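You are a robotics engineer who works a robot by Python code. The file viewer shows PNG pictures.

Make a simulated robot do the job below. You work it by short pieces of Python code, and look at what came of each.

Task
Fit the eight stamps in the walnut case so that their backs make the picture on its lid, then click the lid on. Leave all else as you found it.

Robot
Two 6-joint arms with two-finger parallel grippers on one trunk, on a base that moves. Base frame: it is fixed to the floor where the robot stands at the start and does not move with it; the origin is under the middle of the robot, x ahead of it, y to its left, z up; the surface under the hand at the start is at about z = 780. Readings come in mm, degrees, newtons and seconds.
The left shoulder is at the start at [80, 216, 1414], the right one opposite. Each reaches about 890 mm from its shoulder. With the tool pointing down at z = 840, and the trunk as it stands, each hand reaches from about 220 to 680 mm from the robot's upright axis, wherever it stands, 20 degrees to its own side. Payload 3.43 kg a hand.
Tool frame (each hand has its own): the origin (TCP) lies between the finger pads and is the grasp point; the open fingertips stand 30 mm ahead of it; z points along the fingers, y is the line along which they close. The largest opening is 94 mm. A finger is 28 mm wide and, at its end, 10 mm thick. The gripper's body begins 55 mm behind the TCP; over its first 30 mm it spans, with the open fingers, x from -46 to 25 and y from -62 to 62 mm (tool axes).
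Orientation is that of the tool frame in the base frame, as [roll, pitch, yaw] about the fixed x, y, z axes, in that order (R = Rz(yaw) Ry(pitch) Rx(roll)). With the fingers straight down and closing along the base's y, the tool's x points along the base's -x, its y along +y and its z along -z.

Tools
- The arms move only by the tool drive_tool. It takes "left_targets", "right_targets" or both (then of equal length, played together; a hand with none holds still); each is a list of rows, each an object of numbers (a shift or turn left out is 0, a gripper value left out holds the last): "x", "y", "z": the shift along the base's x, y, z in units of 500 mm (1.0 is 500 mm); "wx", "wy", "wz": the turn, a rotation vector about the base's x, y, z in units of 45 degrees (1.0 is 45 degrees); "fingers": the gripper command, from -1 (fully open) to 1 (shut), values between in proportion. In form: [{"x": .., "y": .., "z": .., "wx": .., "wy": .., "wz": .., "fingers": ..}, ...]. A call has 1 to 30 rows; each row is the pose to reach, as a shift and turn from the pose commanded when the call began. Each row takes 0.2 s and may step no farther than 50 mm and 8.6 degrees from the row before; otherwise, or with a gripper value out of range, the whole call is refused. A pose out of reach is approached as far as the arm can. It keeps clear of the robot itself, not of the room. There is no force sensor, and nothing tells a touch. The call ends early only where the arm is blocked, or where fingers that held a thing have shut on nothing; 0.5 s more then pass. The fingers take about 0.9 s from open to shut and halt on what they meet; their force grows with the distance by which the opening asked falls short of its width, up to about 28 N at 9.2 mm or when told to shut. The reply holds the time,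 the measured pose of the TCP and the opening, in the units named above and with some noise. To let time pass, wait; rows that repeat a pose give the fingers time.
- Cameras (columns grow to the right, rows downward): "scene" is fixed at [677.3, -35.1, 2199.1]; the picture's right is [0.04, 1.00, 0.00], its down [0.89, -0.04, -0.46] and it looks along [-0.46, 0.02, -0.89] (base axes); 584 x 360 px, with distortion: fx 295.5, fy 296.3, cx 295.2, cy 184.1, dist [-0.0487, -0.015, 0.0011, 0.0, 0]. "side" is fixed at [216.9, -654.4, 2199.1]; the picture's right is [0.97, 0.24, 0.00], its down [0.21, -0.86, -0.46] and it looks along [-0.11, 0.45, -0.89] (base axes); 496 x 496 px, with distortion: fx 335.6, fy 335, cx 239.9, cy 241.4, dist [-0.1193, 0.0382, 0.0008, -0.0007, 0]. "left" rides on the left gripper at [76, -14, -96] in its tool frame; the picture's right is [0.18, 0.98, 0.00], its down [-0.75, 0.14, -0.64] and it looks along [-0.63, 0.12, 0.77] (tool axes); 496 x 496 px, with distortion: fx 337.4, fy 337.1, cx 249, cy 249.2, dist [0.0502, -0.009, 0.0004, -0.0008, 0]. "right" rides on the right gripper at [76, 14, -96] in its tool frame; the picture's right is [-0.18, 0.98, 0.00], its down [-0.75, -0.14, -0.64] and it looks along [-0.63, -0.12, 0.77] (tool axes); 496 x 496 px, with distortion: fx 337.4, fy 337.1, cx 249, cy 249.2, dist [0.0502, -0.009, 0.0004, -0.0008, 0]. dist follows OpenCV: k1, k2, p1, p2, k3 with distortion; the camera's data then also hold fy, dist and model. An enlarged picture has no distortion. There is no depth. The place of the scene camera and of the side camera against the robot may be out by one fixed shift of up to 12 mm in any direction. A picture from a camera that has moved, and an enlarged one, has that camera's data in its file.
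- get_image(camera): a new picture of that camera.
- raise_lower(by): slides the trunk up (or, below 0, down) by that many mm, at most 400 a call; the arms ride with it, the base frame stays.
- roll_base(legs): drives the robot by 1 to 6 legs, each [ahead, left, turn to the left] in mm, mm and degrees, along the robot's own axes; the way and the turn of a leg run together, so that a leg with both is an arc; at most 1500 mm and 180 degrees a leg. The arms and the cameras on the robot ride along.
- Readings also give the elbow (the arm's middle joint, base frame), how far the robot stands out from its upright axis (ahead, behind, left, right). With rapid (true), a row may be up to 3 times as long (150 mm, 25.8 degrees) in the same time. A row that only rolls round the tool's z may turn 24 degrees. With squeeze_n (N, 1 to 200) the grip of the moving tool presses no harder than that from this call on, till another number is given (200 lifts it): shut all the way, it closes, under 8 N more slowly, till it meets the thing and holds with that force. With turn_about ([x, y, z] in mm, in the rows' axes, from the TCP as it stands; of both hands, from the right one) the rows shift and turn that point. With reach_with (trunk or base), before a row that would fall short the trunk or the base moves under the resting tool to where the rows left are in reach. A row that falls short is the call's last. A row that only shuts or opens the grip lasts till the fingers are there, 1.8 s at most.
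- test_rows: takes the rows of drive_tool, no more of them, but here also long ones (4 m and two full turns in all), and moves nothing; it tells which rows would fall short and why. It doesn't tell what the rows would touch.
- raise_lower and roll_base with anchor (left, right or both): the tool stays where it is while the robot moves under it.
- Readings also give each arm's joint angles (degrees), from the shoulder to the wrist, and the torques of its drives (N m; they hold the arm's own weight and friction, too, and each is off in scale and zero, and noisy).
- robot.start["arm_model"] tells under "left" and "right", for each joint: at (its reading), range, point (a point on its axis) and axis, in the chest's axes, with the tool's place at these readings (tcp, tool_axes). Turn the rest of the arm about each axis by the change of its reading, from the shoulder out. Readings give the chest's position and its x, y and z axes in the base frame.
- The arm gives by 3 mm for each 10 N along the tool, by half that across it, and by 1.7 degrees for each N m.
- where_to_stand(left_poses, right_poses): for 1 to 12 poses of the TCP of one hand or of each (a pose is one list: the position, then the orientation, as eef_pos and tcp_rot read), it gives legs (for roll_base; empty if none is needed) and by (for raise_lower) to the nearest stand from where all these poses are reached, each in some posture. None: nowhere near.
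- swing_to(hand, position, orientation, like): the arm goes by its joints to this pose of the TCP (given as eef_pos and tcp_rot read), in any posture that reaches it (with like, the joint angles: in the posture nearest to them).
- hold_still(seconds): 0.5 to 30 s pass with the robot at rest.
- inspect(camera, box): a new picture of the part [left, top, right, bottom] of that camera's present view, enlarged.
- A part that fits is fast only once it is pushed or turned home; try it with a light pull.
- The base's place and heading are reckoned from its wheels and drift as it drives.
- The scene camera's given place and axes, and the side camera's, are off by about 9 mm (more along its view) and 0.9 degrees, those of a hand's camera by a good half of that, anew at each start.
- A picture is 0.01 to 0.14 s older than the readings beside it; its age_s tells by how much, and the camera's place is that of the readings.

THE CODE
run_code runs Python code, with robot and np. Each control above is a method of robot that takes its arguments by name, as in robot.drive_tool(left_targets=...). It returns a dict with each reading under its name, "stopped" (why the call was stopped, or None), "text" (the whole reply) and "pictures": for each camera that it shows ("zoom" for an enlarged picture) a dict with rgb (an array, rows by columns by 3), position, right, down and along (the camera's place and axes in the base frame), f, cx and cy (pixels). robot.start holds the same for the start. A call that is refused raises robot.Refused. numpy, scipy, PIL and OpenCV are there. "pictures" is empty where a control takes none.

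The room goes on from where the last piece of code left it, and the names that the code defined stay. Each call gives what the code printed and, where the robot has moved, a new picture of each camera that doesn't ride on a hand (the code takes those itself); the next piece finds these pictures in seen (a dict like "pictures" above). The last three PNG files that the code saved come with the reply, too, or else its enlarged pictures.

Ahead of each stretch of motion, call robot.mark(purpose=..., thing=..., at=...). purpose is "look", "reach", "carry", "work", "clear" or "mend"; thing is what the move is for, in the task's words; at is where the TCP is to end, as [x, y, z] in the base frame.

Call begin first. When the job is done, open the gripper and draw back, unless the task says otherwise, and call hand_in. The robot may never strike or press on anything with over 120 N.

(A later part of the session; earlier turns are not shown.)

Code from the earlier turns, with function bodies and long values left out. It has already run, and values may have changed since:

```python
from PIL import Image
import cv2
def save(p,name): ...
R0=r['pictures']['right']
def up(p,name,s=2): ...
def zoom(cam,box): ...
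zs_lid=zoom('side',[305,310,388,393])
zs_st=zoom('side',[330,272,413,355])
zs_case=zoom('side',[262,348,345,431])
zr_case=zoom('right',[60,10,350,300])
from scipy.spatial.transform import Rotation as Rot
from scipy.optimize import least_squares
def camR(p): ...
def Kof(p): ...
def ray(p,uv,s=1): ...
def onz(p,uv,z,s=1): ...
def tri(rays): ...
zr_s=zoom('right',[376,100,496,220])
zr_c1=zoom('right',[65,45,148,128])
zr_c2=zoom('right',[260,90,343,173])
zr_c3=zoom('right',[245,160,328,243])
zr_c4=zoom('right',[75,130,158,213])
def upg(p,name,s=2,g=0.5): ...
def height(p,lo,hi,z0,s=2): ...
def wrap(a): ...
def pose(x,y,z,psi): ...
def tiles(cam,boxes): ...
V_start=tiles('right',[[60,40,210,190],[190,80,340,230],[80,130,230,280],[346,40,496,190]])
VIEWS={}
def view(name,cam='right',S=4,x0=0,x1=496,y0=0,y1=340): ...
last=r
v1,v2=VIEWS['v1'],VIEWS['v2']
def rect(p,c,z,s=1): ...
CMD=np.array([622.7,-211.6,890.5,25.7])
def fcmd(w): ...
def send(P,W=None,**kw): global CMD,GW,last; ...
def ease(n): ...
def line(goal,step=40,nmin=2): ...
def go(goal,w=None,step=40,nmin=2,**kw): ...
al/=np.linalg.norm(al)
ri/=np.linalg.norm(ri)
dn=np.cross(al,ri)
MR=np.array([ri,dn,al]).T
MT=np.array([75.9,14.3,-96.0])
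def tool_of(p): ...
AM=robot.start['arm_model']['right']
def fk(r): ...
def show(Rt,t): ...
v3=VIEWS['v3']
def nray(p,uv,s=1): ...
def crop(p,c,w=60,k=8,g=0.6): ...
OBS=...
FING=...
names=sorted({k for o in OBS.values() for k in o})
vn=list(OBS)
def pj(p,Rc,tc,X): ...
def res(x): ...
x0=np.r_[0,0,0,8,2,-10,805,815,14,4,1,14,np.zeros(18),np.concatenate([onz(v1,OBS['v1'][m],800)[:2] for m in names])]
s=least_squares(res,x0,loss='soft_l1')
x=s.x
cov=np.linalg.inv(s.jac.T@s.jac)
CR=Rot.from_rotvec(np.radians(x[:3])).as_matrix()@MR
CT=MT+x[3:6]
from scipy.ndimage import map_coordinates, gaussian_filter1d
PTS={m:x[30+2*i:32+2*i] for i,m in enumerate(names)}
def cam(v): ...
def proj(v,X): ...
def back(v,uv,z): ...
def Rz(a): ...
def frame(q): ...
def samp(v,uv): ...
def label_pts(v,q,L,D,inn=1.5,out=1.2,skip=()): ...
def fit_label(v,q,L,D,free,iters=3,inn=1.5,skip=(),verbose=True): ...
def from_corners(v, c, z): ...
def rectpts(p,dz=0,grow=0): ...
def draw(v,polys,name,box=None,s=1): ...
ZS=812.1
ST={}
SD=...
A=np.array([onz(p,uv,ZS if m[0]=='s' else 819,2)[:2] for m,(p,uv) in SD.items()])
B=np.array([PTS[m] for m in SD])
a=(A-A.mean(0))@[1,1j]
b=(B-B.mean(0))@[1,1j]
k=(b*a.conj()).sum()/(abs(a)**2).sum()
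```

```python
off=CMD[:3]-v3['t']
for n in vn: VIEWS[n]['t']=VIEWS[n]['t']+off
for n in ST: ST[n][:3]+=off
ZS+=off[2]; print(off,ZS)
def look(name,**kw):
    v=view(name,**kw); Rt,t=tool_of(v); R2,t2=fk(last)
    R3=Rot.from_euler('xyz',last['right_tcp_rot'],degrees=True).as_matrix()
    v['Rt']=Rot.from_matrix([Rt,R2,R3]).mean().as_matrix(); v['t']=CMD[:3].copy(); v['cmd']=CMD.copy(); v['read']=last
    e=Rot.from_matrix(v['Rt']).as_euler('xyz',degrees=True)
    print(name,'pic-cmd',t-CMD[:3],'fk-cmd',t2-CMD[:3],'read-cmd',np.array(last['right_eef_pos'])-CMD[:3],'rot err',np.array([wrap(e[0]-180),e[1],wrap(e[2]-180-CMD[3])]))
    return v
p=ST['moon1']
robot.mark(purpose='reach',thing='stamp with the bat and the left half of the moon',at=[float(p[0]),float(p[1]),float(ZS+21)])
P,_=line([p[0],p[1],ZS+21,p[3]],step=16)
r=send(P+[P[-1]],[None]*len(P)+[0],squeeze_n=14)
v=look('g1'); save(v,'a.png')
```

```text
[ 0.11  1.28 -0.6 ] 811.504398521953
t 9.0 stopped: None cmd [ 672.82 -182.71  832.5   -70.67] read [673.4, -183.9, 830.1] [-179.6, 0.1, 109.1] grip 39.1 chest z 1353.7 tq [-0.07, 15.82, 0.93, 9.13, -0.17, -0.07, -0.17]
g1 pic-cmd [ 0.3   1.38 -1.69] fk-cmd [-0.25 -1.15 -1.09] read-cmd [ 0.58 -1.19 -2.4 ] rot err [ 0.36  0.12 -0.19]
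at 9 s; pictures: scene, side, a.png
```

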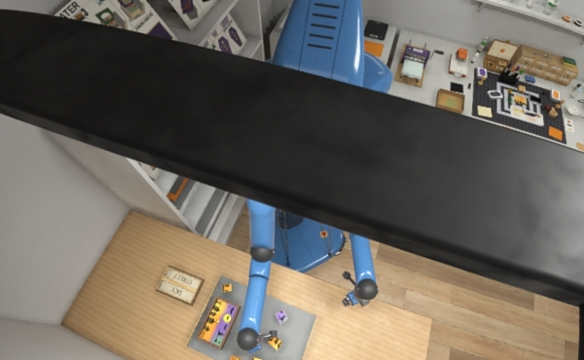

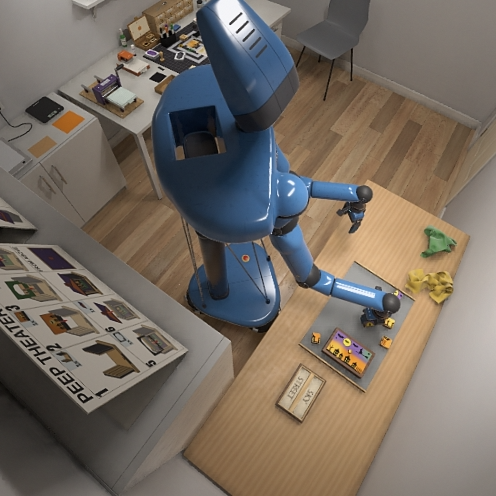

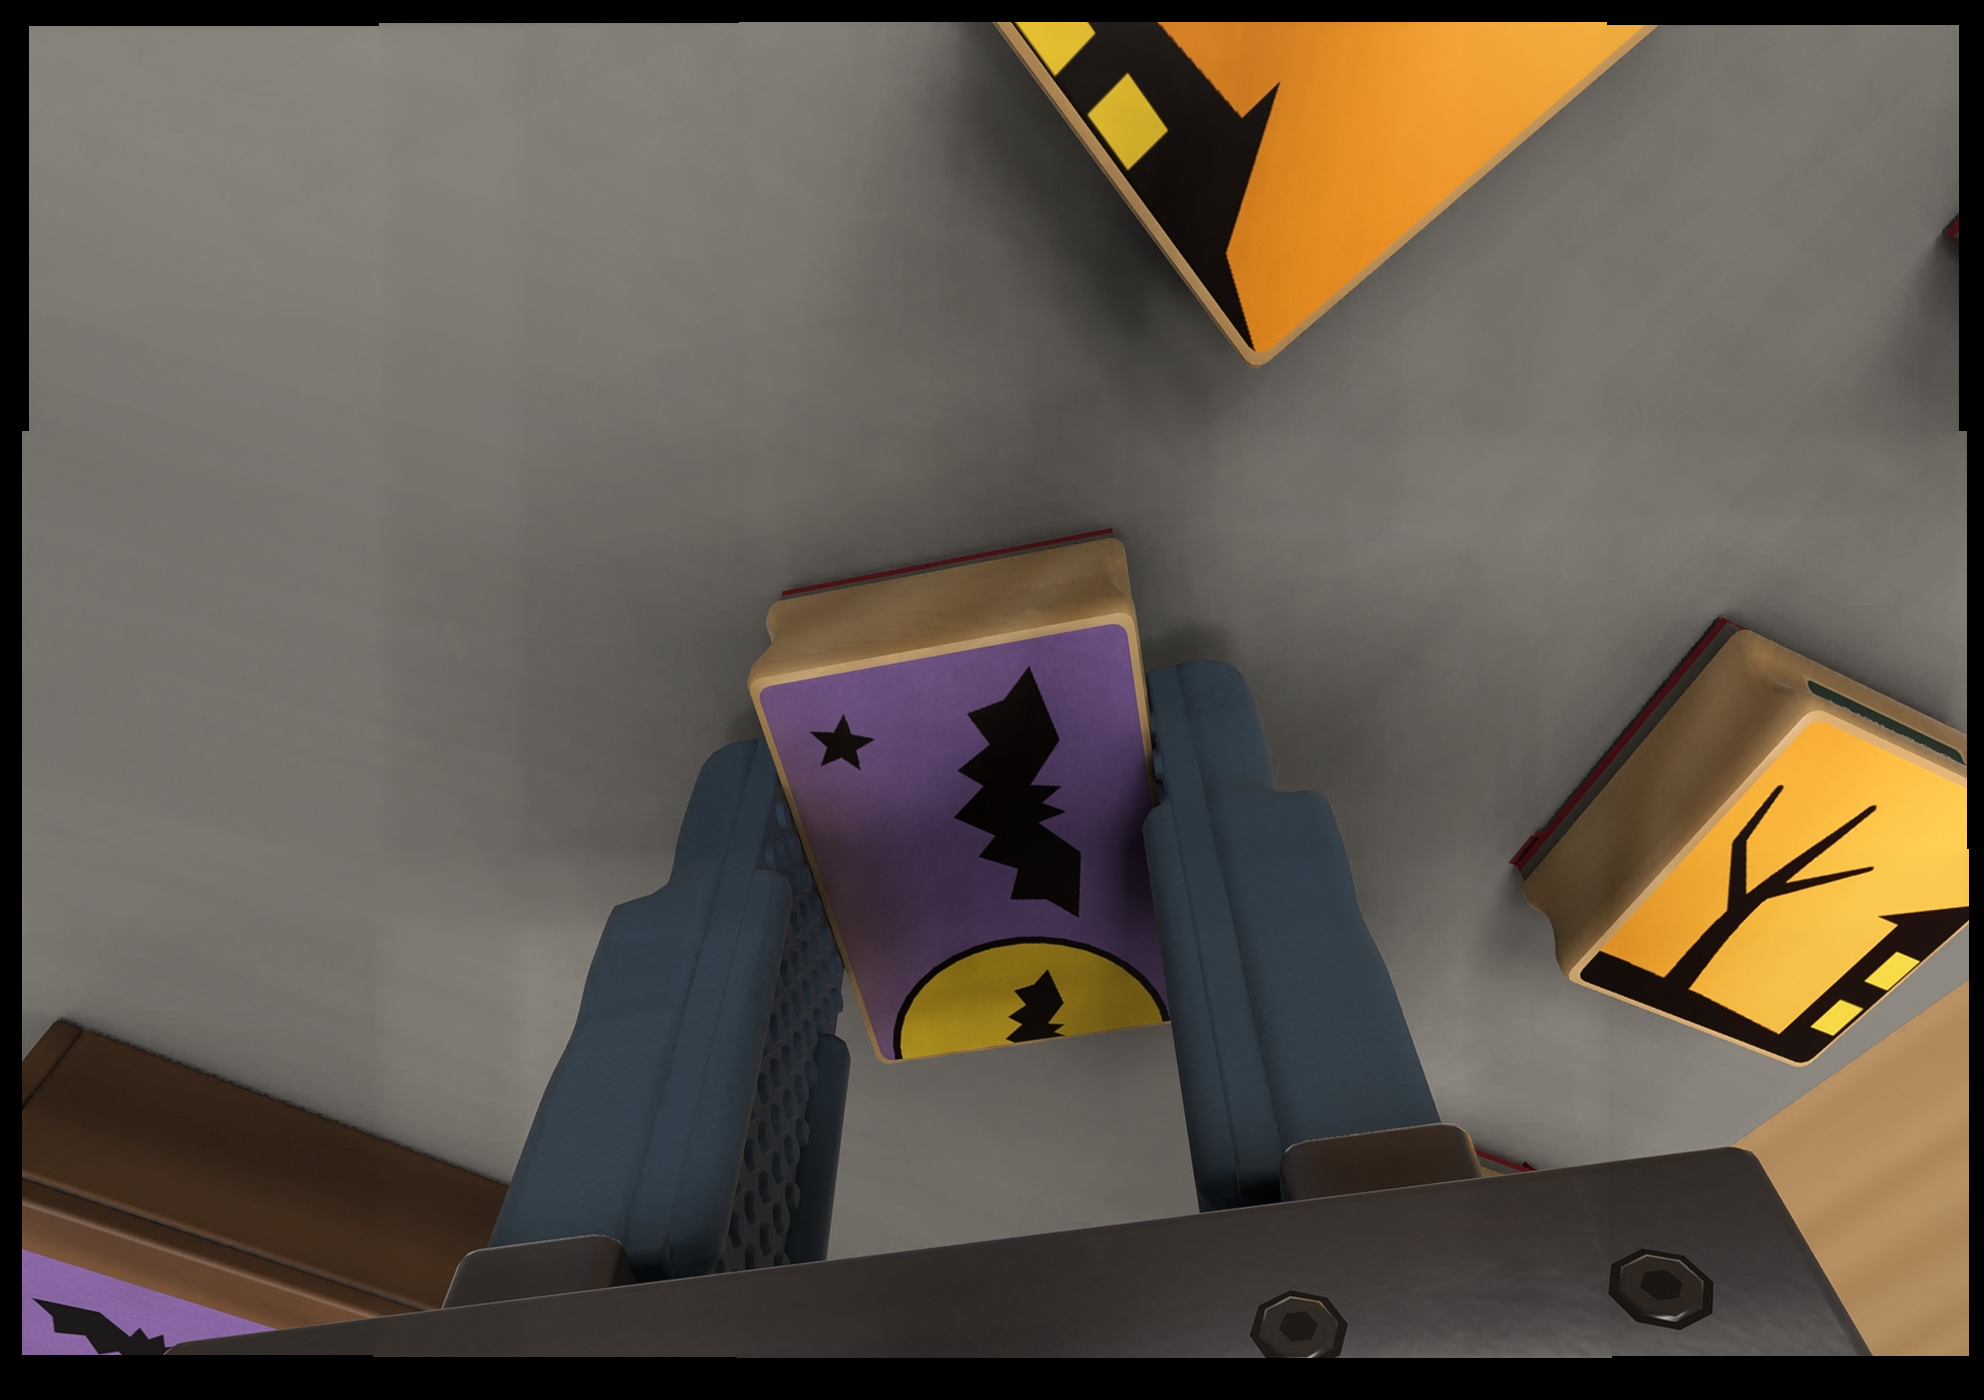

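```python
g1=VIEWS['g1']
def in_tool(v,p):
    R,t=frame(p); Rr=v['Rt'].T@R; tt=v['Rt'].T@(t-v['t'])
    print('  in tool: pos',tt,'grip depth %.2f'%(30-tt[2]),'x-axis',Rr[:,0]*57.3,'z-axis',Rr[:,2]*57.3); return Rr,tt
p=fit_label(g1,ST['moon1'][:6],53,38,'x y z a'); in_tool(g1,p)
p6=fit_label(g1,p[:6],53,38,'x y z a rx ry L'); in_tool(g1,p6)
R_,t_=frame(p)
def onplane(v,uv,R,t,ax,val):
    Rc,tc=cam(v); d=Rc@nray(v,uv); o=(tc-t)@R; d=d@R; return o+d*(val-o[ax])/d[ax]
for uv in [(783,591),(1112,528)]: print('rubber',[onplane(g1,uv,R_,t_,0,k) for k in (-27.5,-26.5,-26)])
print('wood',onplane(g1,(950,568),R_,t_,0,-27.5))
pt=fit_label(g1,ST['tree'][:6],36,38,'x y z a'); R_,t_=frame(pt)
for uv,k in [((1720,616),19),((1508,863),-19)]: print('rubber tree',onplane(g1,uv,R_,t_,0,-18),onplane(g1,uv,R_,t_,1,k))
print('relief',onplane(g1,(1531,831),R_,t_,0,-18))
# case from the start view
for pz in (zr_c1,zr_c2,zr_c3,zr_c4,zr_s,zr_case):
    pz['Rt']=tool_of(R0)[0]; pz['t']=np.array([409.8,-485.8,950.])
def h2(uv): return (np.array(uv)+.5)/2-.5
def height2(p,lo,hi,z0):
    X=back(p,h2(lo),z0)[0]; Rc,tc=cam(p); d=Rc@nray(p,h2(hi)); P,e=tri([(X,np.array([0,0,1.])),(tc,d/np.linalg.norm(d))]); return round(float(P[2]-z0),1)
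ZT=782
print('base',height2(zr_c1,(180,114),(100,165),ZT),height2(zr_c2,(882,192),(921,258),ZT))
print('wall',height2(zr_c1,(235,310),(154,362),ZT+14),height2(zr_c2,(785,339),(821,408),ZT+14),height2(zr_c3,(692,150),(709,228),ZT+14),height2(zr_c4,(285,91),(230,155),ZT+14))
P={n:back(p,h2(uv),ZT+26)[0] for n,(p,uv) in dict(o1=(zr_c1,(154,362)),o2=(zr_c2,(821,408)),o3=(zr_c3,(546,936)),o4=(zr_c4,(250,952)),
  i1=(zr_c1,(256,468)),i2=(zr_c2,(724,469)),i3=(zr_c3,(497,884)),i4=(zr_c4,(314,906)),
  d1=(zr_c4,(230,155)),d2=(zr_c3,(709,228)),d3=(zr_c3,(646,430)),d4=(zr_c4,(256,391))).items()}
print(np.mean([P[k] for k in ('o1','o2','o3','o4')],0))
for a,b in [('o1','o2'),('o4','o3'),('o1','o4'),('o2','o3'),('i1','i2'),('d1','d2'),('i4','i3'),('i1','d1'),('d1','d4'),('d4','i4'),('i2','d2'),('d2','d3'),('d3','i3')]:
    d=P[b]-P[a]; print(a,b,round(np.linalg.norm(d),1),round(np.degrees(np.arctan2(d[1],d[0])),2))
```

```text
label [ 673.1  -183.95  813.51  -70.74    0.      0.     53.     38.  ] inl ['39/42', '42/42', '25/26', '61/61']
  in tool: pos [-1.22 -0.02 18.99] grip depth 11.01 x-axis [-57.3    0.12   0.12] z-axis [ -0.12  -0.36 -57.3 ]
label [ 673.36 -187.02  810.31  -72.65   -2.16    6.65   59.65   38.  ] inl ['39/42', '19/42', '18/52', '69/69']
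  in tool: pos [-4.21 -0.76 22.21] grip depth 7.79 x-axis [-56.87  -1.87   6.77] z-axis [ -6.82   1.59 -56.87]
rubber [array([-27.5 , -18.5 , -21.13]), array([-26.5 , -19.14, -23.64]), array([-26.  , -19.46, -24.9 ])]
rubber [array([-27.5 ,  19.12, -21.23]), array([-26.5 ,  19.13, -23.75]), array([-26.  ,  19.14, -25.  ])]
wood [-27.5    0.98 -18.68]
label [ 775.45 -179.8   802.53  -15.27    0.      0.     36.     38.  ] inl ['0/0', '42/42', '21/21', '9/20']
rubber tree [-18.    17.92 -26.24] [-21.77  19.   -20.82]
rubber tree [-18.   -24.63 -27.68] [-26.5  -19.   -15.35]
relief [-18.   -19.01 -28.32]
base 12.5 12.8
wall 12.0 12.2 11.2 10.4
[ 443.98 -529.5   808.  ]
o1 o2 174.4 68.59
o4 o3 174.9 68.57
o1 o4 107.9 -21.55
o2 o3 108.0 -21.31
i1 i2 164.9 68.59
d1 d2 164.8 68.45
i4 i3 164.8 68.34
i1 d1 40.9 -21.49
d1 d4 16.4 -21.63
d4 i4 40.9 -21.5
i2 d2 41.3 -21.61
d2 d3 16.2 -20.92
d3 i3 41.4 -21.71
at 9 s; pictures: none, as the robot has not moved
```

```python
def arc(goal,ztop,up_clear=22,down_clear=12,vmax=46,wmax=8.4,nomove_turn=False):
    a=CMD.copy(); b=np.array(goal,float); d=b-a
    H=max(np.hypot(d[0],d[1]),abs(d[3])*vmax/wmax); 
    z1=min(a[2]+up_clear,ztop); z2=min(b[2]+down_clear,ztop); r1=min(60,H/2); r2=min(80,H/2)
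    tt=np.linspace(0,1,60)[:,None]
    def bz(p0,p1,p2): return (1-tt)**2*np.array(p0)+2*tt*(1-tt)*np.array(p1)+tt**2*np.array(p2)
    def ln(p0,p1): return (1-tt)*np.array(p0)+tt*np.array(p1)
    C=np.vstack([ln((0,a[2]),(0,z1)),bz((0,z1),(0,ztop),(r1,ztop)),ln((r1,ztop),(H-r2,ztop)),bz((H-r2,ztop),(H,ztop),(H,z2)),ln((H,z2),(H,b[2]))])
    sl=np.r_[0,np.cumsum(np.linalg.norm(np.diff(C,axis=0),axis=1))]; S=sl[-1]
    g=np.linspace(0,S,2000); vel=np.minimum(vmax,np.minimum(np.sqrt(2*14*g+36),np.sqrt(2*9*(S-g)+4)))
    T=np.r_[0,np.cumsum(np.diff(g)/((vel[1:]+vel[:-1])/2))]; n=int(np.ceil(T[-1]))
    sk=np.interp(np.arange(1,n+1)*T[-1]/n,T,g); h=np.interp(sk,sl,C[:,0])/H; zz=np.interp(sk,sl,C[:,1])
    P=[np.array([a[0]+d[0]*k,a[1]+d[1]*k,z_,a[3]+d[3]*k]) for k,z_ in zip(h,zz)]; P[-1]=b
    return P
def test(P):
    rows=[dict(x=float(q[0]-CMD[0])/500,y=float(q[1]-CMD[1])/500,z=float(q[2]-CMD[2])/500,wz=float(q[3]-CMD[3])/45) for q in P]
    t=robot.test_rows(right_targets=rows)['text']; print(len(P),'rows:',t); return t.startswith('every row is in reach')
P=arc([489,-495,864,-111.3],903)
if test(P):
    robot.mark(purpose='carry',thing='stamp with the bat and the left half of the moon',at=[489,-495,839])
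    r=send(P); v=look('h1'); save(v,'a.png')
```

```text
14 rows: every row is in reach
t 12.5 stopped: stopped in row 14 (right hand): the held thing left the tool; the commanded pose is now the measured one cmd [ 489.  -495.   864.  -111.3] read [489.3, -495.4, 864.2] [-179.9, 0.0, 68.9] grip 14.9 chest z 1353.7 tq [0.08, 15.79, 0.96, 8.61, -0.02, -0.2, -0.18]
time: 12.5
left_eef_pos: [531.8, 250.3, 876.4]
left_tcp_rot: [180.0, -0.2, -154.4]
left_grip_width: 94.1
left_joint angles: [-28.6, 25.9, 0.0, 77.6, 0.0, -103.6, 28.6]
left_joint torques: [-0.79, 15.92, -0.07, 6.88, 0.13, 0.26, 0.07]
left_elbow: [211.9, 265.9, 1043.2]
right_eef_pos: [489.3, -495.4, 864.2]
right_tcp_rot: [-179.9, 0.0, 68.9]
right_grip_width: 14.9
right_joint angles: [79.6, 19.9, 0.0, 84.7, 0.0, -104.6, 57.3]
right_joint torques: [0.08, 15.79, 0.96, 8.61, -0.02, -0.2, -0.18]
right_elbow: [306.3, -237.4, 1028.3]
right joints allow a turn about the tool's z of: [110.0, -230.0]
trunk travel left (down, up): [-685.0, 155.0]
robot x, y, heading: [43.8, 50.5, 25.7]
stands out: [579.0, 401.0, 372.0, 735.0]
chest position: [43.2, 47.0, 1353.7]
chest axes: [[0.9011, 0.4336, -0.0001], [-0.4336, 0.9011, 0.0], [0.0002, 0.0, 1.0]]
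stopped in row 14 (right hand): the held thing left the tool; the commanded pose is now the measured one
h1 pic-cmd [-0.6   0.25  1.02] fk-cmd [-0.75 -1.27  1.  ] read-cmd [ 0.3 -0.4  0.2] rot err [0.05 0.03 0.16]
at 13 s; pictures: scene, side, a.png
```

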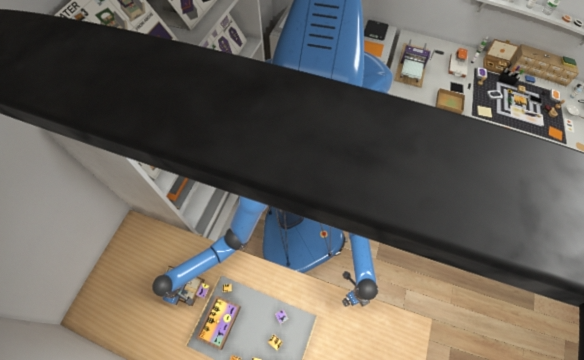

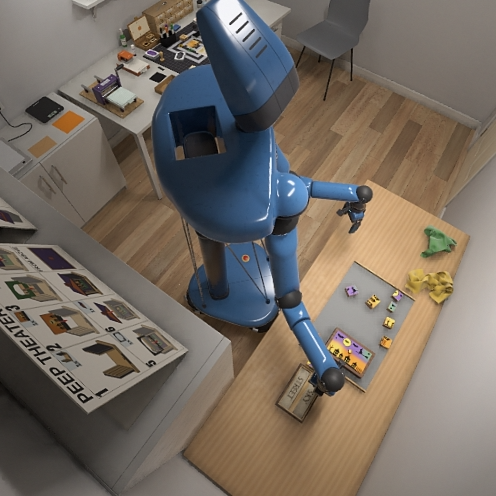

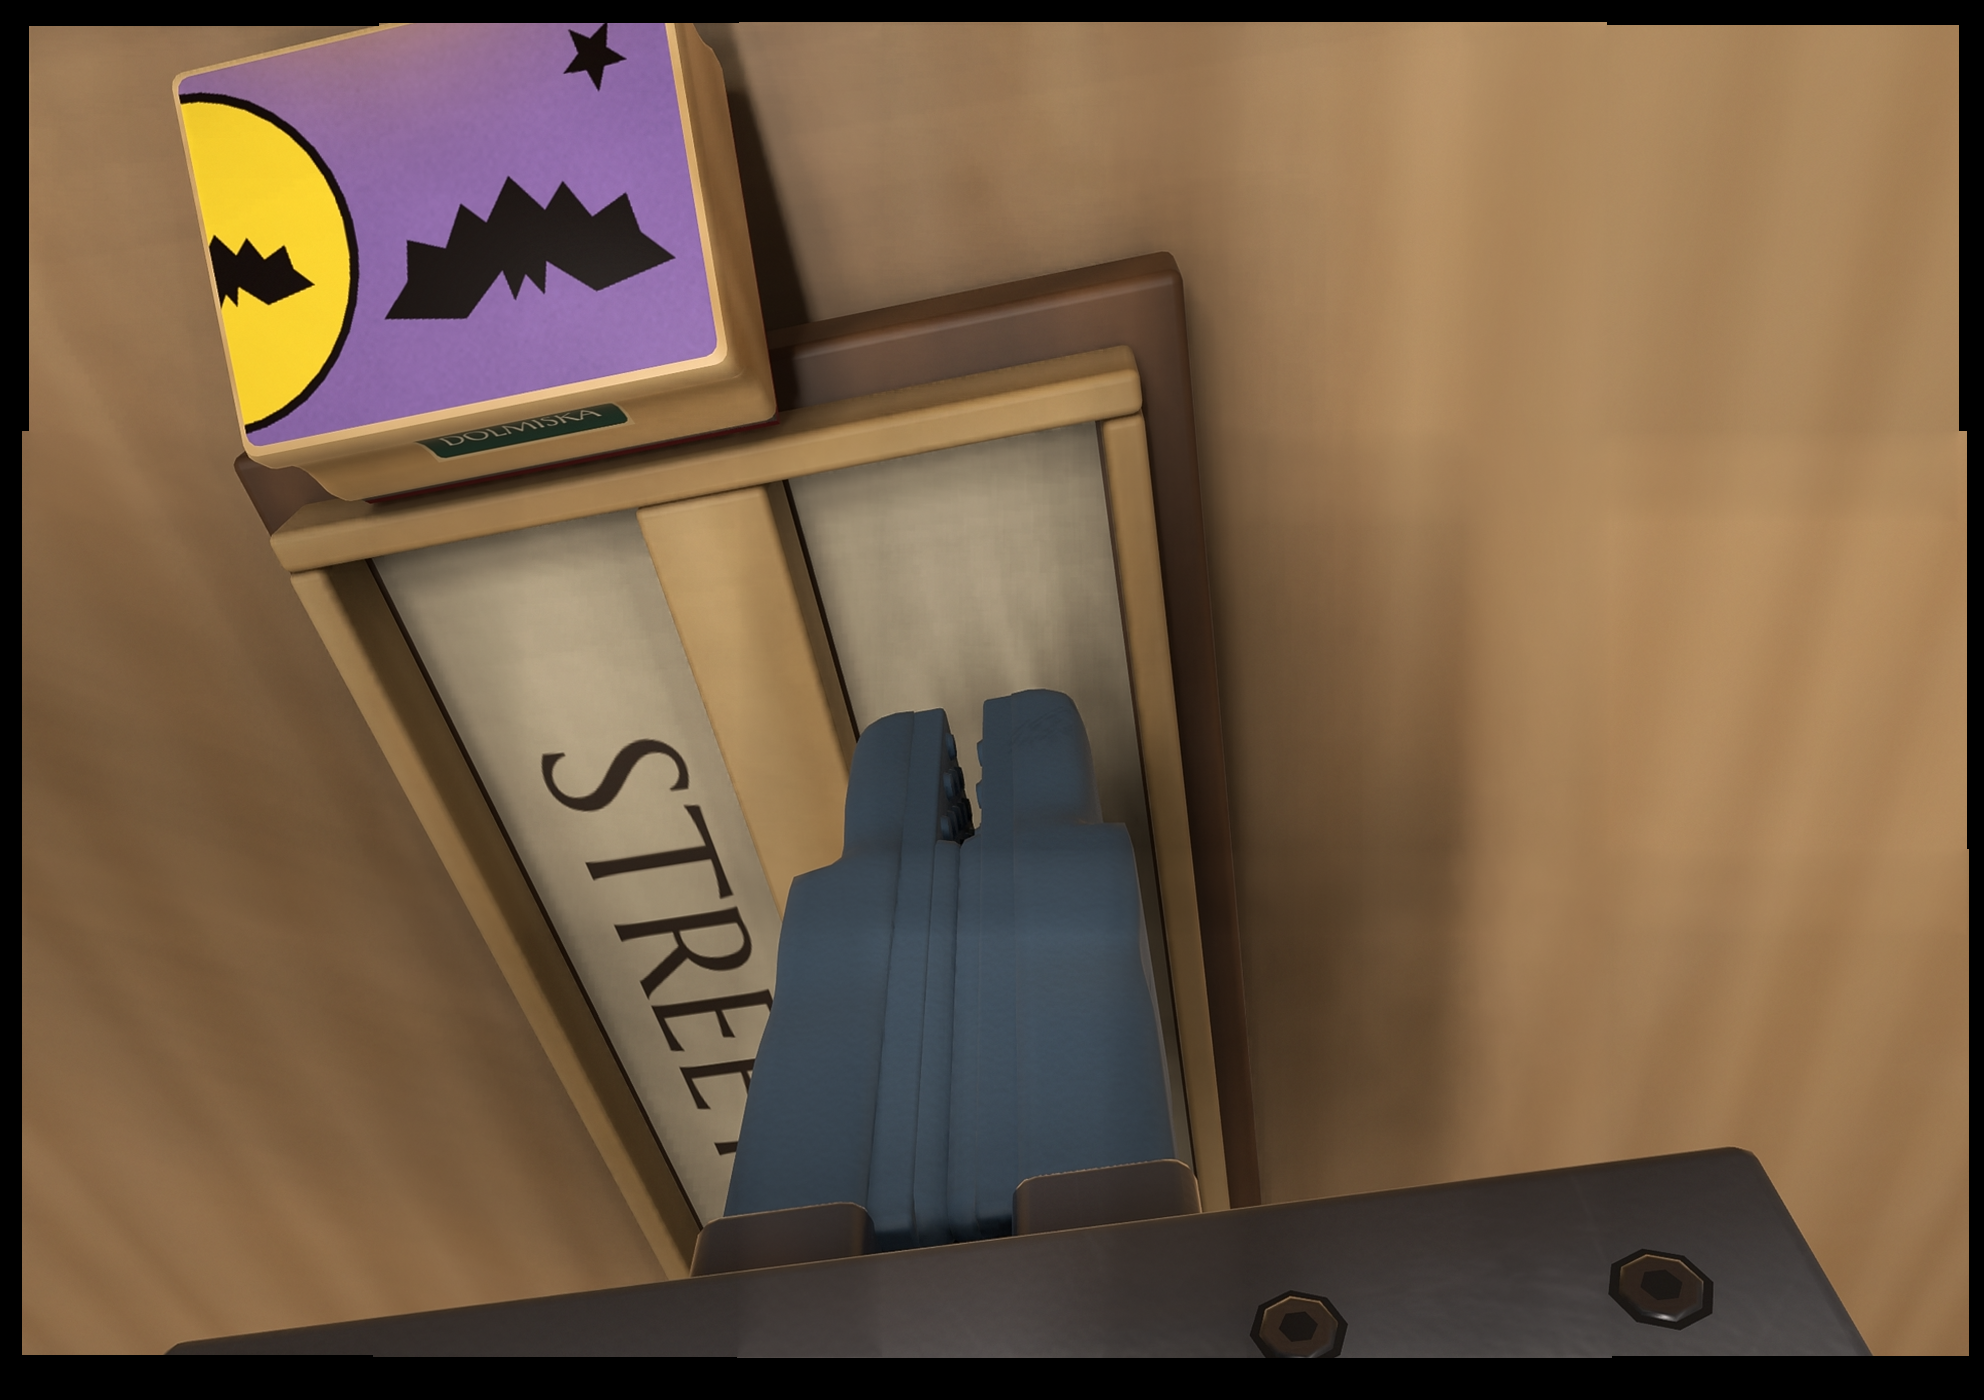

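```python
h1=VIEWS['h1']
za=zoom('scene',[160,262,257,322]); zb=zoom('side',[305,310,388,393]); zc=zoom('side',[262,348,345,431])
up(za,'a.png')
Image.fromarray(np.vstack([np.hstack([zb['rgb'],cv2.absdiff(zb['rgb'],zs_lid['rgb'])]),np.hstack([zc['rgb'],cv2.absdiff(zc['rgb'],zs_case['rgb'])])])).save('b.png')
# model points of this stamp from the grasp view
R_,t_=frame(p); mp=(back(g1,[(842,743),(1079,917),(1029,666),(1047,969),(954,818),(1059,740),(1081,853),(897,1058)],p[2])-t_)@R_
uv=np.array([(594,56),(385,319),(676,257),(315,285),(508,176),(597,291),(467,318),(180,99)],float)
def f(q):
    R,t=frame(q); return (proj(h1,mp@R.T+t)-uv).ravel()
s=least_squares(f,[476,-431,812,158,18,0]); print(s.x,s.fun)
pf=fit_label(h1,s.x,53,38,'x y z a rx ry'); print(rectpts(pf,0,1),rectpts(pf,-24,0))
p_=robot.get_image(camera='right')['pictures']['right']
```

```text
[ 471.49 -416.44  809.59  158.45   34.32   -0.68] [ 0.17  0.1   0.51  0.55  0.14 -0.11  0.08 -0.44 -0.49  0.62  0.23 -0.97 -0.68  0.55  0.04 -0.31]
label [ 471.57 -416.36  809.97  158.23   34.18   -0.23   53.     38.  ] inl ['38/42', '37/37', '61/61', '24/24']
[[ 490.99 -441.96  821.1 ]
 [ 439.93 -421.51  821.32]
 [ 452.16 -390.76  798.84]
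 [ 503.21 -411.21  798.63]] [[ 485.28 -453.31  800.69]
 [ 436.08 -433.6   800.9 ]
 [ 447.7  -404.39  779.55]
 [ 496.89 -424.1   779.34]]
at 13 s; pictures: a.png, b.png
```

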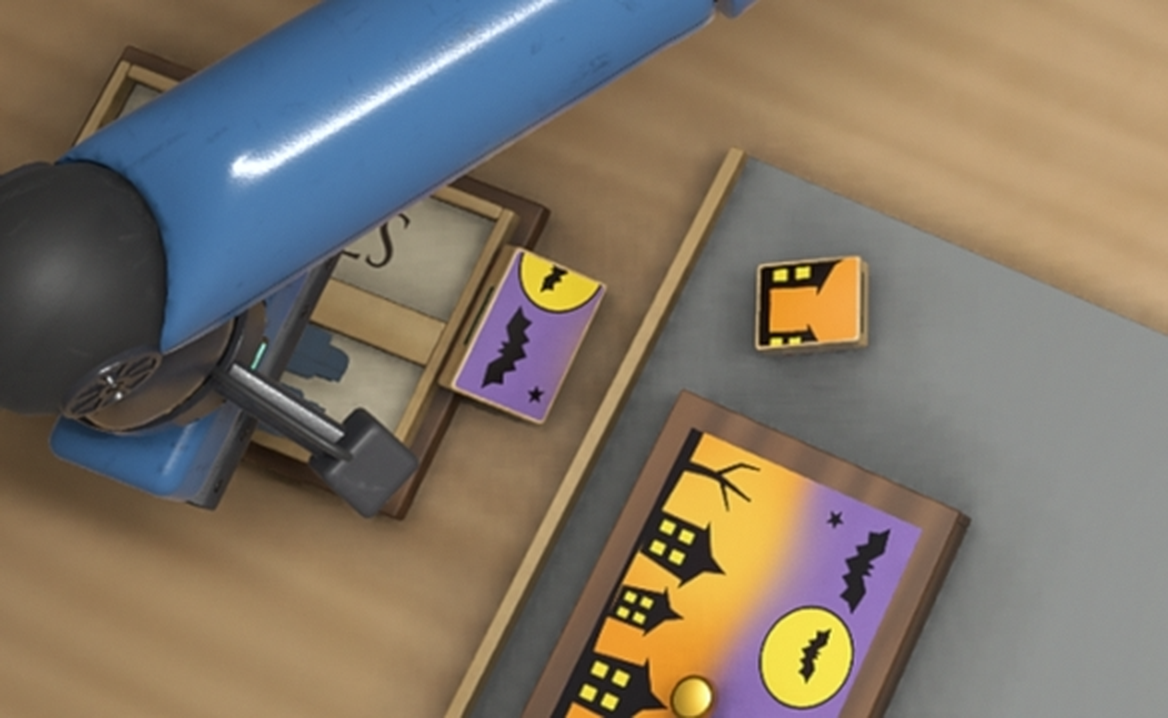

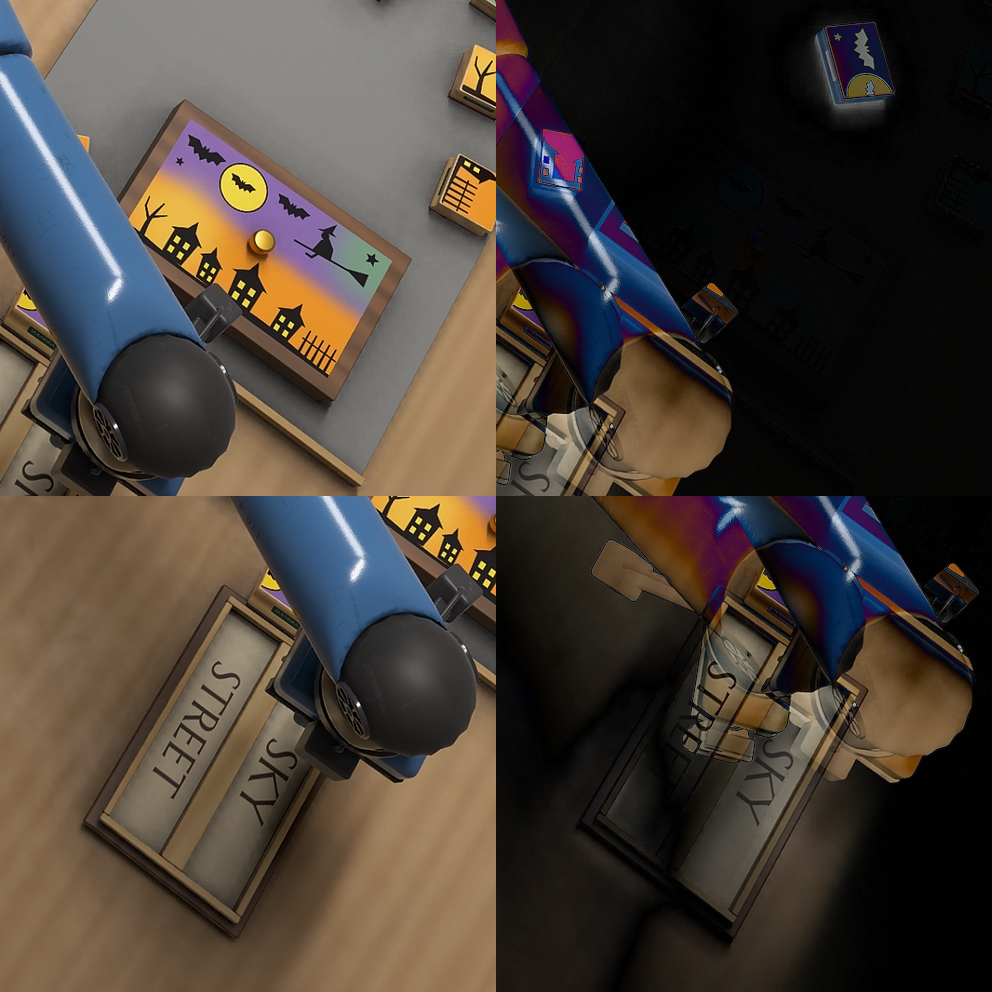

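```python
CMD=np.array([488.7,-495.5,864.7,-111.14]); GW=0
pf[:3]+=CMD[:3]-h1['t']; h1['t']=CMD[:3].copy(); h1['w']=2.4
# case frame: x = picture's right, y = toward SKY, z=0 at the wall tops
CD=dict(Li=167.,Ws=42.,Dv=16.,T=5.,H=12.,B=12.,E=6.,r=1.0,g=1.0)
def case_boxes(c):
    a=c['Li']/2; b=c['Dv']/2+c['Ws']; T=c['T']; H=c['H']; E=c['E']
    return [((-a-T,-b-T,-H),(-a,b+T,0)),((a,-b-T,-H),(a+T,b+T,0)),((-a,b,-H),(a,b+T,0)),((-a,-b-T,-H),(a,-b,0)),((-a,-c['Dv']/2,-H),(a,c['Dv']/2,0)),((-a-T-E,-b-T-E,-H-c['B']),(a+T+E,b+T+E,-H))]
def box_edges(boxes,r,o,which=None,bottom=(5,)):
    out={}
    for bi,(lo,hi) in enumerate(boxes):
        for ax in (0,1):
            for sg in (-1,1):
                for sz in ((1,-1) if bi in bottom else (1,)):
                    key=(bi,ax,sg,sz)
                    if which is not None and key not in which: continue
                    c=np.array([(hi[ax]-r) if sg>0 else (lo[ax]+r),(hi[2]-r) if sz>0 else (lo[2]+r)])
                    d=c-o[[ax,2]]; m=np.array([d[1],-d[0]])/np.linalg.norm(d)
                    if m[0]*sg<0: m=-m
                    if which is None and m[1]*sz<0.03: continue
                    q=c+r*m; A=np.zeros(3);B_=np.zeros(3); A[ax]=B_[ax]=q[0]; A[2]=B_[2]=q[1]; A[1-ax]=lo[1-ax]+2; B_[1-ax]=hi[1-ax]-2
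                    n=np.zeros(3); n[ax]=m[0]; n[2]=m[1]; out[key]=(A,B_,n)
    return out
def case_edges(c,o,which=None):
    out=box_edges(case_boxes(c),c['r'],o,which); a=c['Li']/2-c['g']; z=-c['H']+0.2
    for row in (-1,1):
        y0=row*(c['Dv']/2+c['g']); y1=row*(c['Dv']/2+c['Ws']-c['g'])
        for k,y in enumerate((y0,y1)): out[('f',row,'y',k)]=(np.array([-a+1,y,z]),np.array([a-1,y,z]),np.array([0,row*(2*k-1),0.]))
        for sg in (-1,1): out[('f',row,'x',sg)]=(np.array([sg*a,y0+row,z]),np.array([sg*a,y1-row,z]),np.array([sg,0,0.]))
    return out
def hit(o,X,lo,hi,tmax=1.0):
    d=X-o; d=np.where(np.abs(d)<1e-9,1e-9,d); t1=(np.array(lo)-o)/d; t2=(np.array(hi)-o)/d
    tn=np.minimum(t1,t2).max(1); tf=np.maximum(t1,t2).min(1); return (tn<tf)&(tn<tmax)&(tf>0)
def hidden(v,Xw,stamps=()):
    Rc,tc=cam(v); Xt=(Xw-v['t'])@v['Rt']; w=v.get('w',v['read']['right_grip_width'] if 'read' in v else 94)/2; m=np.zeros(len(Xw),bool)
    for sg in (-1,1):
        for y0,y1,z0,z1,xx in ((w-2,w+12,10,31,15.5),(w-2.5,w+18,-30,17,15.5),(w-2.5,w+22,-60,-15,19)):
            m|=hit(CT,Xt,(-xx,min(sg*y0,sg*y1),z0),(xx,max(sg*y0,sg*y1),z1))
    for p in stamps:
        R,t=frame(p); hh=p[8] if len(p)>8 else 24
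        m|=hit((tc-t)@R,(Xw-t)@R,(-p[6]/2-1.6,-p[7]/2-1.6,-hh-.5),(p[6]/2+1.6,p[7]/2+1.6,.6))
    c=(Xw-tc)@Rc; uu=c[:,0]/c[:,2]*1349.6+996; vv=c[:,1]/c[:,2]*1349.6+996
    m|=vv>1345-(uu-170)*0.126-25
    uv=proj(v,Xw); H_,W_=v['rgb'].shape[:2]; mg=40 if W_>1000 else 12
    return m|(uv[:,0]<mg)|(uv[:,1]<mg)|(uv[:,0]>W_-mg)|(uv[:,1]>H_-mg)
def edge_pts(v,q,c,win,stamps=(),edges=case_edges,boxes=case_boxes):
    R,t=frame(q); Rc,tc=cam(v); o=(tc-t)@R; obs={}
    for key,(A,B_,n) in edges(c,o).items():
        N=max(3,int(np.linalg.norm(B_-A)/2)); X=A+(B_-A)*np.linspace(0,1,N)[:,None]; tv=(B_-A)/np.linalg.norm(B_-A)
        m=hidden(v,X@R.T+t,stamps)
        for bi,(lo,hi) in enumerate(boxes(c)):
            if bi==key[0]: continue
            for k in (-.5,.5): m|=hit(o,X+n*k,lo,hi,0.999)
        X=X[~m]
        if len(X)<3: continue
        ss=np.arange(-win-.3,win+.3,0.05)
        G=X[:,None,:]+ss[None,:,None]*n
        uvs=[proj(v,(G+tv*k).reshape(-1,3)@R.T+t).reshape(len(X),len(ss),2) for k in (-.7,-.35,0,.35,.7)]
        pr=np.mean([samp(v,u) for u in uvs],0)*[1,1.5,1.5]; gg=gaussian_filter1d(pr,2.5,axis=1,order=1)
        g=(-gg[...,0]).clip(0) if key[0]=='f' else np.linalg.norm(gg,axis=2)
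        g[:,:5]=0; g[:,-5:]=0; k=g.argmax(1); ok=(g.max(1)>0.9)&(k>5)&(k<len(ss)-6)
        if ok.sum()>=3: obs[key]=uvs[2][np.arange(len(X)),k][ok]
    return obs
def edge_res(v,q,c,obs,edges=case_edges):
    R,t=frame(q); Rc,tc=cam(v); o=(tc-t)@R; E=edges(c,o,set(obs)); out={}
    for key,uv in obs.items():
        A,B_,n=E[key]; d=np.c_[(uv[:,0]-v['cx'])/v['f'],(uv[:,1]-v['cy'])/v['f'],np.ones(len(uv))]@Rc.T@R
        w=np.cross(d,B_-A); w/=np.linalg.norm(w,axis=1)[:,None]; w*=np.sign(w@n)[:,None]; out[key]=w@(o-A)
    return out
def fit_case(v,q,stamps=(),wins=(2.0,1.0,0.5,0.4),free=(0,1,2,3),verbose=1,c=None,edges=case_edges,boxes=case_boxes):
    q=np.array(q,float).copy(); free=list(free); c=c or CD
    for win in wins:
        obs=edge_pts(v,q,c,win,stamps,edges,boxes); q0=q.copy()
        def f(y):
            qq=q.copy(); qq[free]=y; return np.r_[np.concatenate(list(edge_res(v,qq,c,obs,edges).values())),(qq-q0)*0.02]
        s=least_squares(f,q[free],loss='soft_l1',f_scale=0.1); s=least_squares(f,s.x,loss='cauchy',f_scale=0.1); q[free]=s.x
    rr=edge_res(v,q,c,obs,edges); al=np.concatenate(list(rr.values()))
    if verbose: print('case',q,'inl %d/%d'%((abs(al)<0.15).sum(),len(al)),'edges',len(rr))
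    if verbose>1: print({k:(len(x),round(float(np.median(x)),2)) for k,x in rr.items()})
    return q
def case_lines(v,q,c=None,edges=case_edges):
    R,t=frame(q); o=(cam(v)[1]-t)@R
    return [(np.array([A,B_])@R.T+t,(255,0,0) if k[0]=='f' else (0,255,255)) for k,(A,B_,n) in edges(c or CD,o).items()]
Q=back(h1,[(269,539),(1141,369),(637,511),(768,486)],803.7); print(Q,np.linalg.norm(Q[0]-Q[1]),np.linalg.norm(Q[2]-Q[3]))
ang=np.degrees(np.arctan2(*(Q[1]-Q[0])[1::-1]))-90; cq=np.r_[(Q[0]+Q[1])/2+Rz(ang)@[88.5,0,0],ang,0,0]
cq=fit_case(h1,cq,[pf],free=(0,1,3),verbose=2)
for pz in V_start: pz['Rt']=zr_case['Rt']; pz['t']=zr_case['t']
q0=fit_case(zr_case,[445.9,-530.5,804,-111.4,0,0],free=(0,1,3),verbose=2)
draw(h1,case_lines(h1,cq),'a.png',box=(200,200,1400,1300))
```

```text
[[ 422.45 -430.16  803.7 ]
 [ 525.25 -470.99  803.7 ]
 [ 464.22 -452.24  803.7 ]
 [ 479.97 -458.5   803.7 ]] 110.61545649525453 16.948322432129064
case [ 440.14 -532.07  803.7  -111.8     0.      0.  ] inl 141/177 edges 5
{(0, 0, 1, 1): (41, 0.0), (0, 1, -1, 1): (3, -0.09), (3, 1, -1, 1): (56, -0.04), (4, 1, -1, 1): (26, -0.04), ('f', -1, 'y', 1): (51, 0.18)}
case [ 446.04 -530.09  804.   -111.48    0.      0.  ] inl 358/399 edges 11
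{(0, 0, -1, 1): (53, -0.06), (0, 1, 1, 1): (3, -0.25), (1, 1, 1, 1): (3, 0.07), (2, 1, 1, 1): (56, -0.04), (3, 1, 1, 1): (77, 0.01), (4, 1, 1, 1): (14, 0.01), (5, 0, 1, 1): (55, -0.04), ('f', -1, 'y', 0): (81, 0.0), ('f', -1, 'x', -1): (18, 0.08), ('f', 1, 'y', 1): (23, 0.29), ('f', 1, 'x', -1): (16, 0.11)}
at 13 s; pictures: a.png
```

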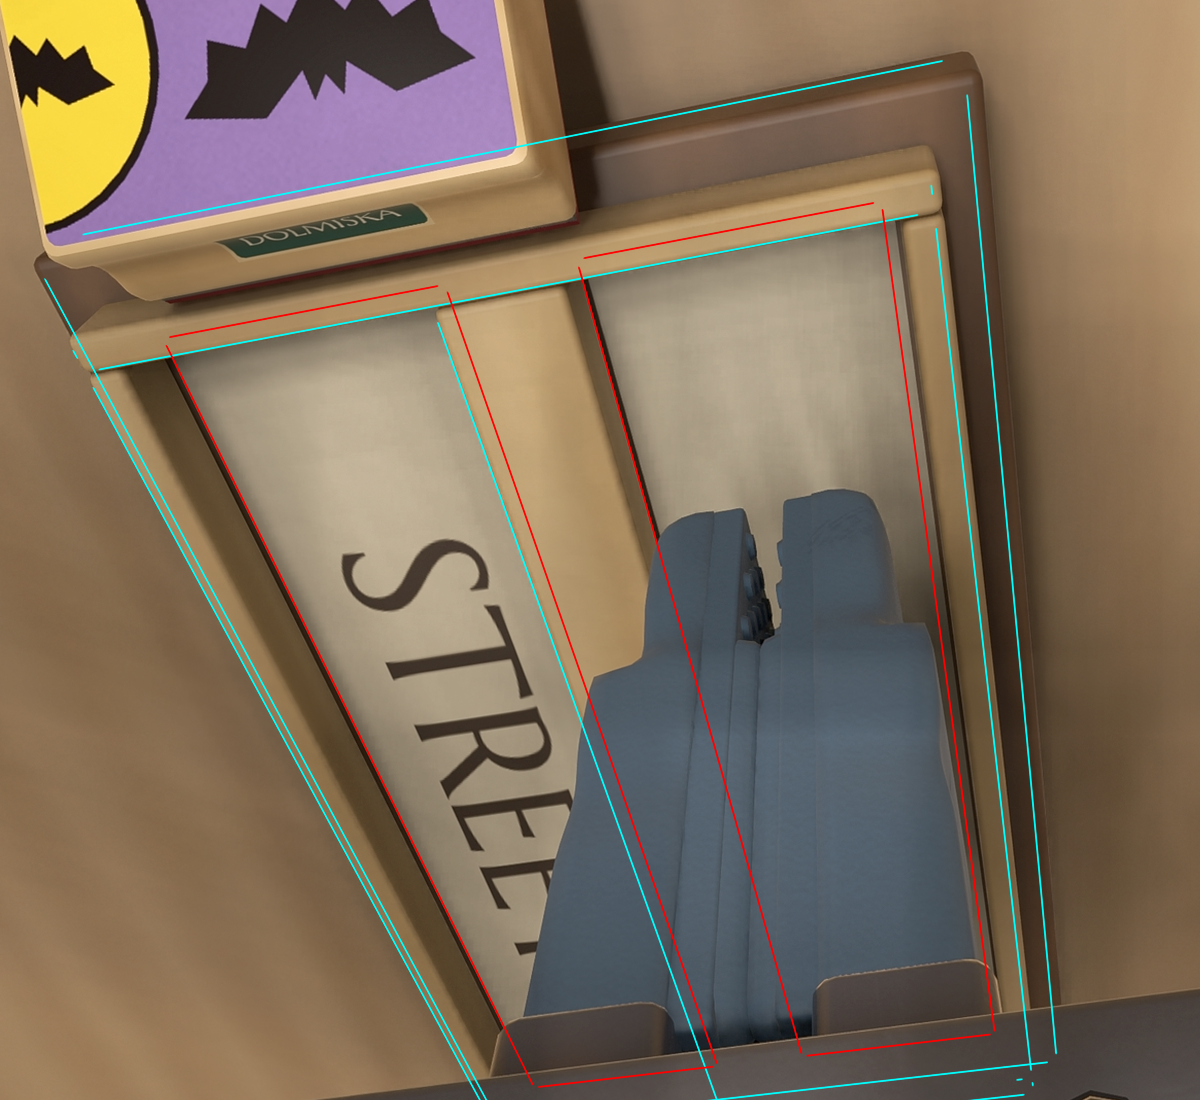

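```python
def fit_dims(groups,keys,wins,ztab,CD,edges=case_edges,boxes=case_boxes,prior=None):
    # groups: list of [views, q, stamps]
    for win in wins:
        O=[[edge_pts(v,g[1],CD,win,g[2],edges,boxes) for v in g[0]] for g in groups]; c0=dict(CD)
        def f(y):
            c=dict(CD); c.update(zip(keys,y)); out=[(y[:len(keys)]-[c0[k] for k in keys])*0.05]
            for i,g in enumerate(groups):
                q=y[len(keys)+6*i:len(keys)+6*i+6]
                for v,o in zip(g[0],O[i]):
                    if o: out+=list(edge_res(v,q,c,o,edges).values())
                out.append(np.repeat(q[4:6]*0.6,10))
                if ztab[i] is not None: out.append(np.repeat((q[2]-c['H']-c['B']-ztab[i])*0.05,6))
            return np.concatenate(out)
        s=least_squares(f,np.r_[[CD[k] for k in keys],np.concatenate([g[1] for g in groups])],loss='soft_l1',f_scale=0.1)
        s=least_squares(f,s.x,loss='cauchy',f_scale=0.1)
        CD.update(zip(keys,s.x))
        for i,g in enumerate(groups): g[1]=s.x[len(keys)+6*i:len(keys)+6*i+6]
    print({k:round(float(x),2) for k,x in CD.items()})
    for g,Og in zip(groups,O):
        print(g[1]); acc={}
        for v,o in zip(g[0],Og):
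            for k,x in edge_res(v,g[1],CD,o,edges).items(): acc[k]=np.r_[acc.get(k,[]),x]
        print({k:(len(x),round(float(np.median(x)),2)) for k,x in acc.items()})
CD.update(Li=167.5,Ws=42.5,Dv=16,E=6.5)
G=[[[h1],np.r_[(Q[0]+Q[1])/2+Rz(ang)@[88.7,0,0],ang,0,0],[pf]],[V_start[:3]+[zr_c1,zr_c2,zr_c3,zr_c4],q0,[]]]
fit_dims(G,['Li','Ws','Dv','T','H','B','E','g'],(1.2,0.8,0.6,0.4),[779.7,780],CD)
cq=G[0][1]; draw(h1,case_lines(h1,cq),'a.png',box=(200,200,1400,1000)); draw(zr_c3,case_lines(zr_c3,G[1][1]),'b.png',s=2)
```

```text
{'Li': 7.02, 'Ws': 1.35, 'Dv': 2.26, 'T': -1.58, 'H': 90.12, 'B': 102.14, 'E': 0.49, 'r': 1.0, 'g': 0.94}
[ 526.87 -449.08  971.96 -109.69   -0.      0.  ]
{}
[ 331.42 -471.24  972.26 -111.38    0.     -0.  ]
{}
at 13 s; pictures: a.png, b.png
```

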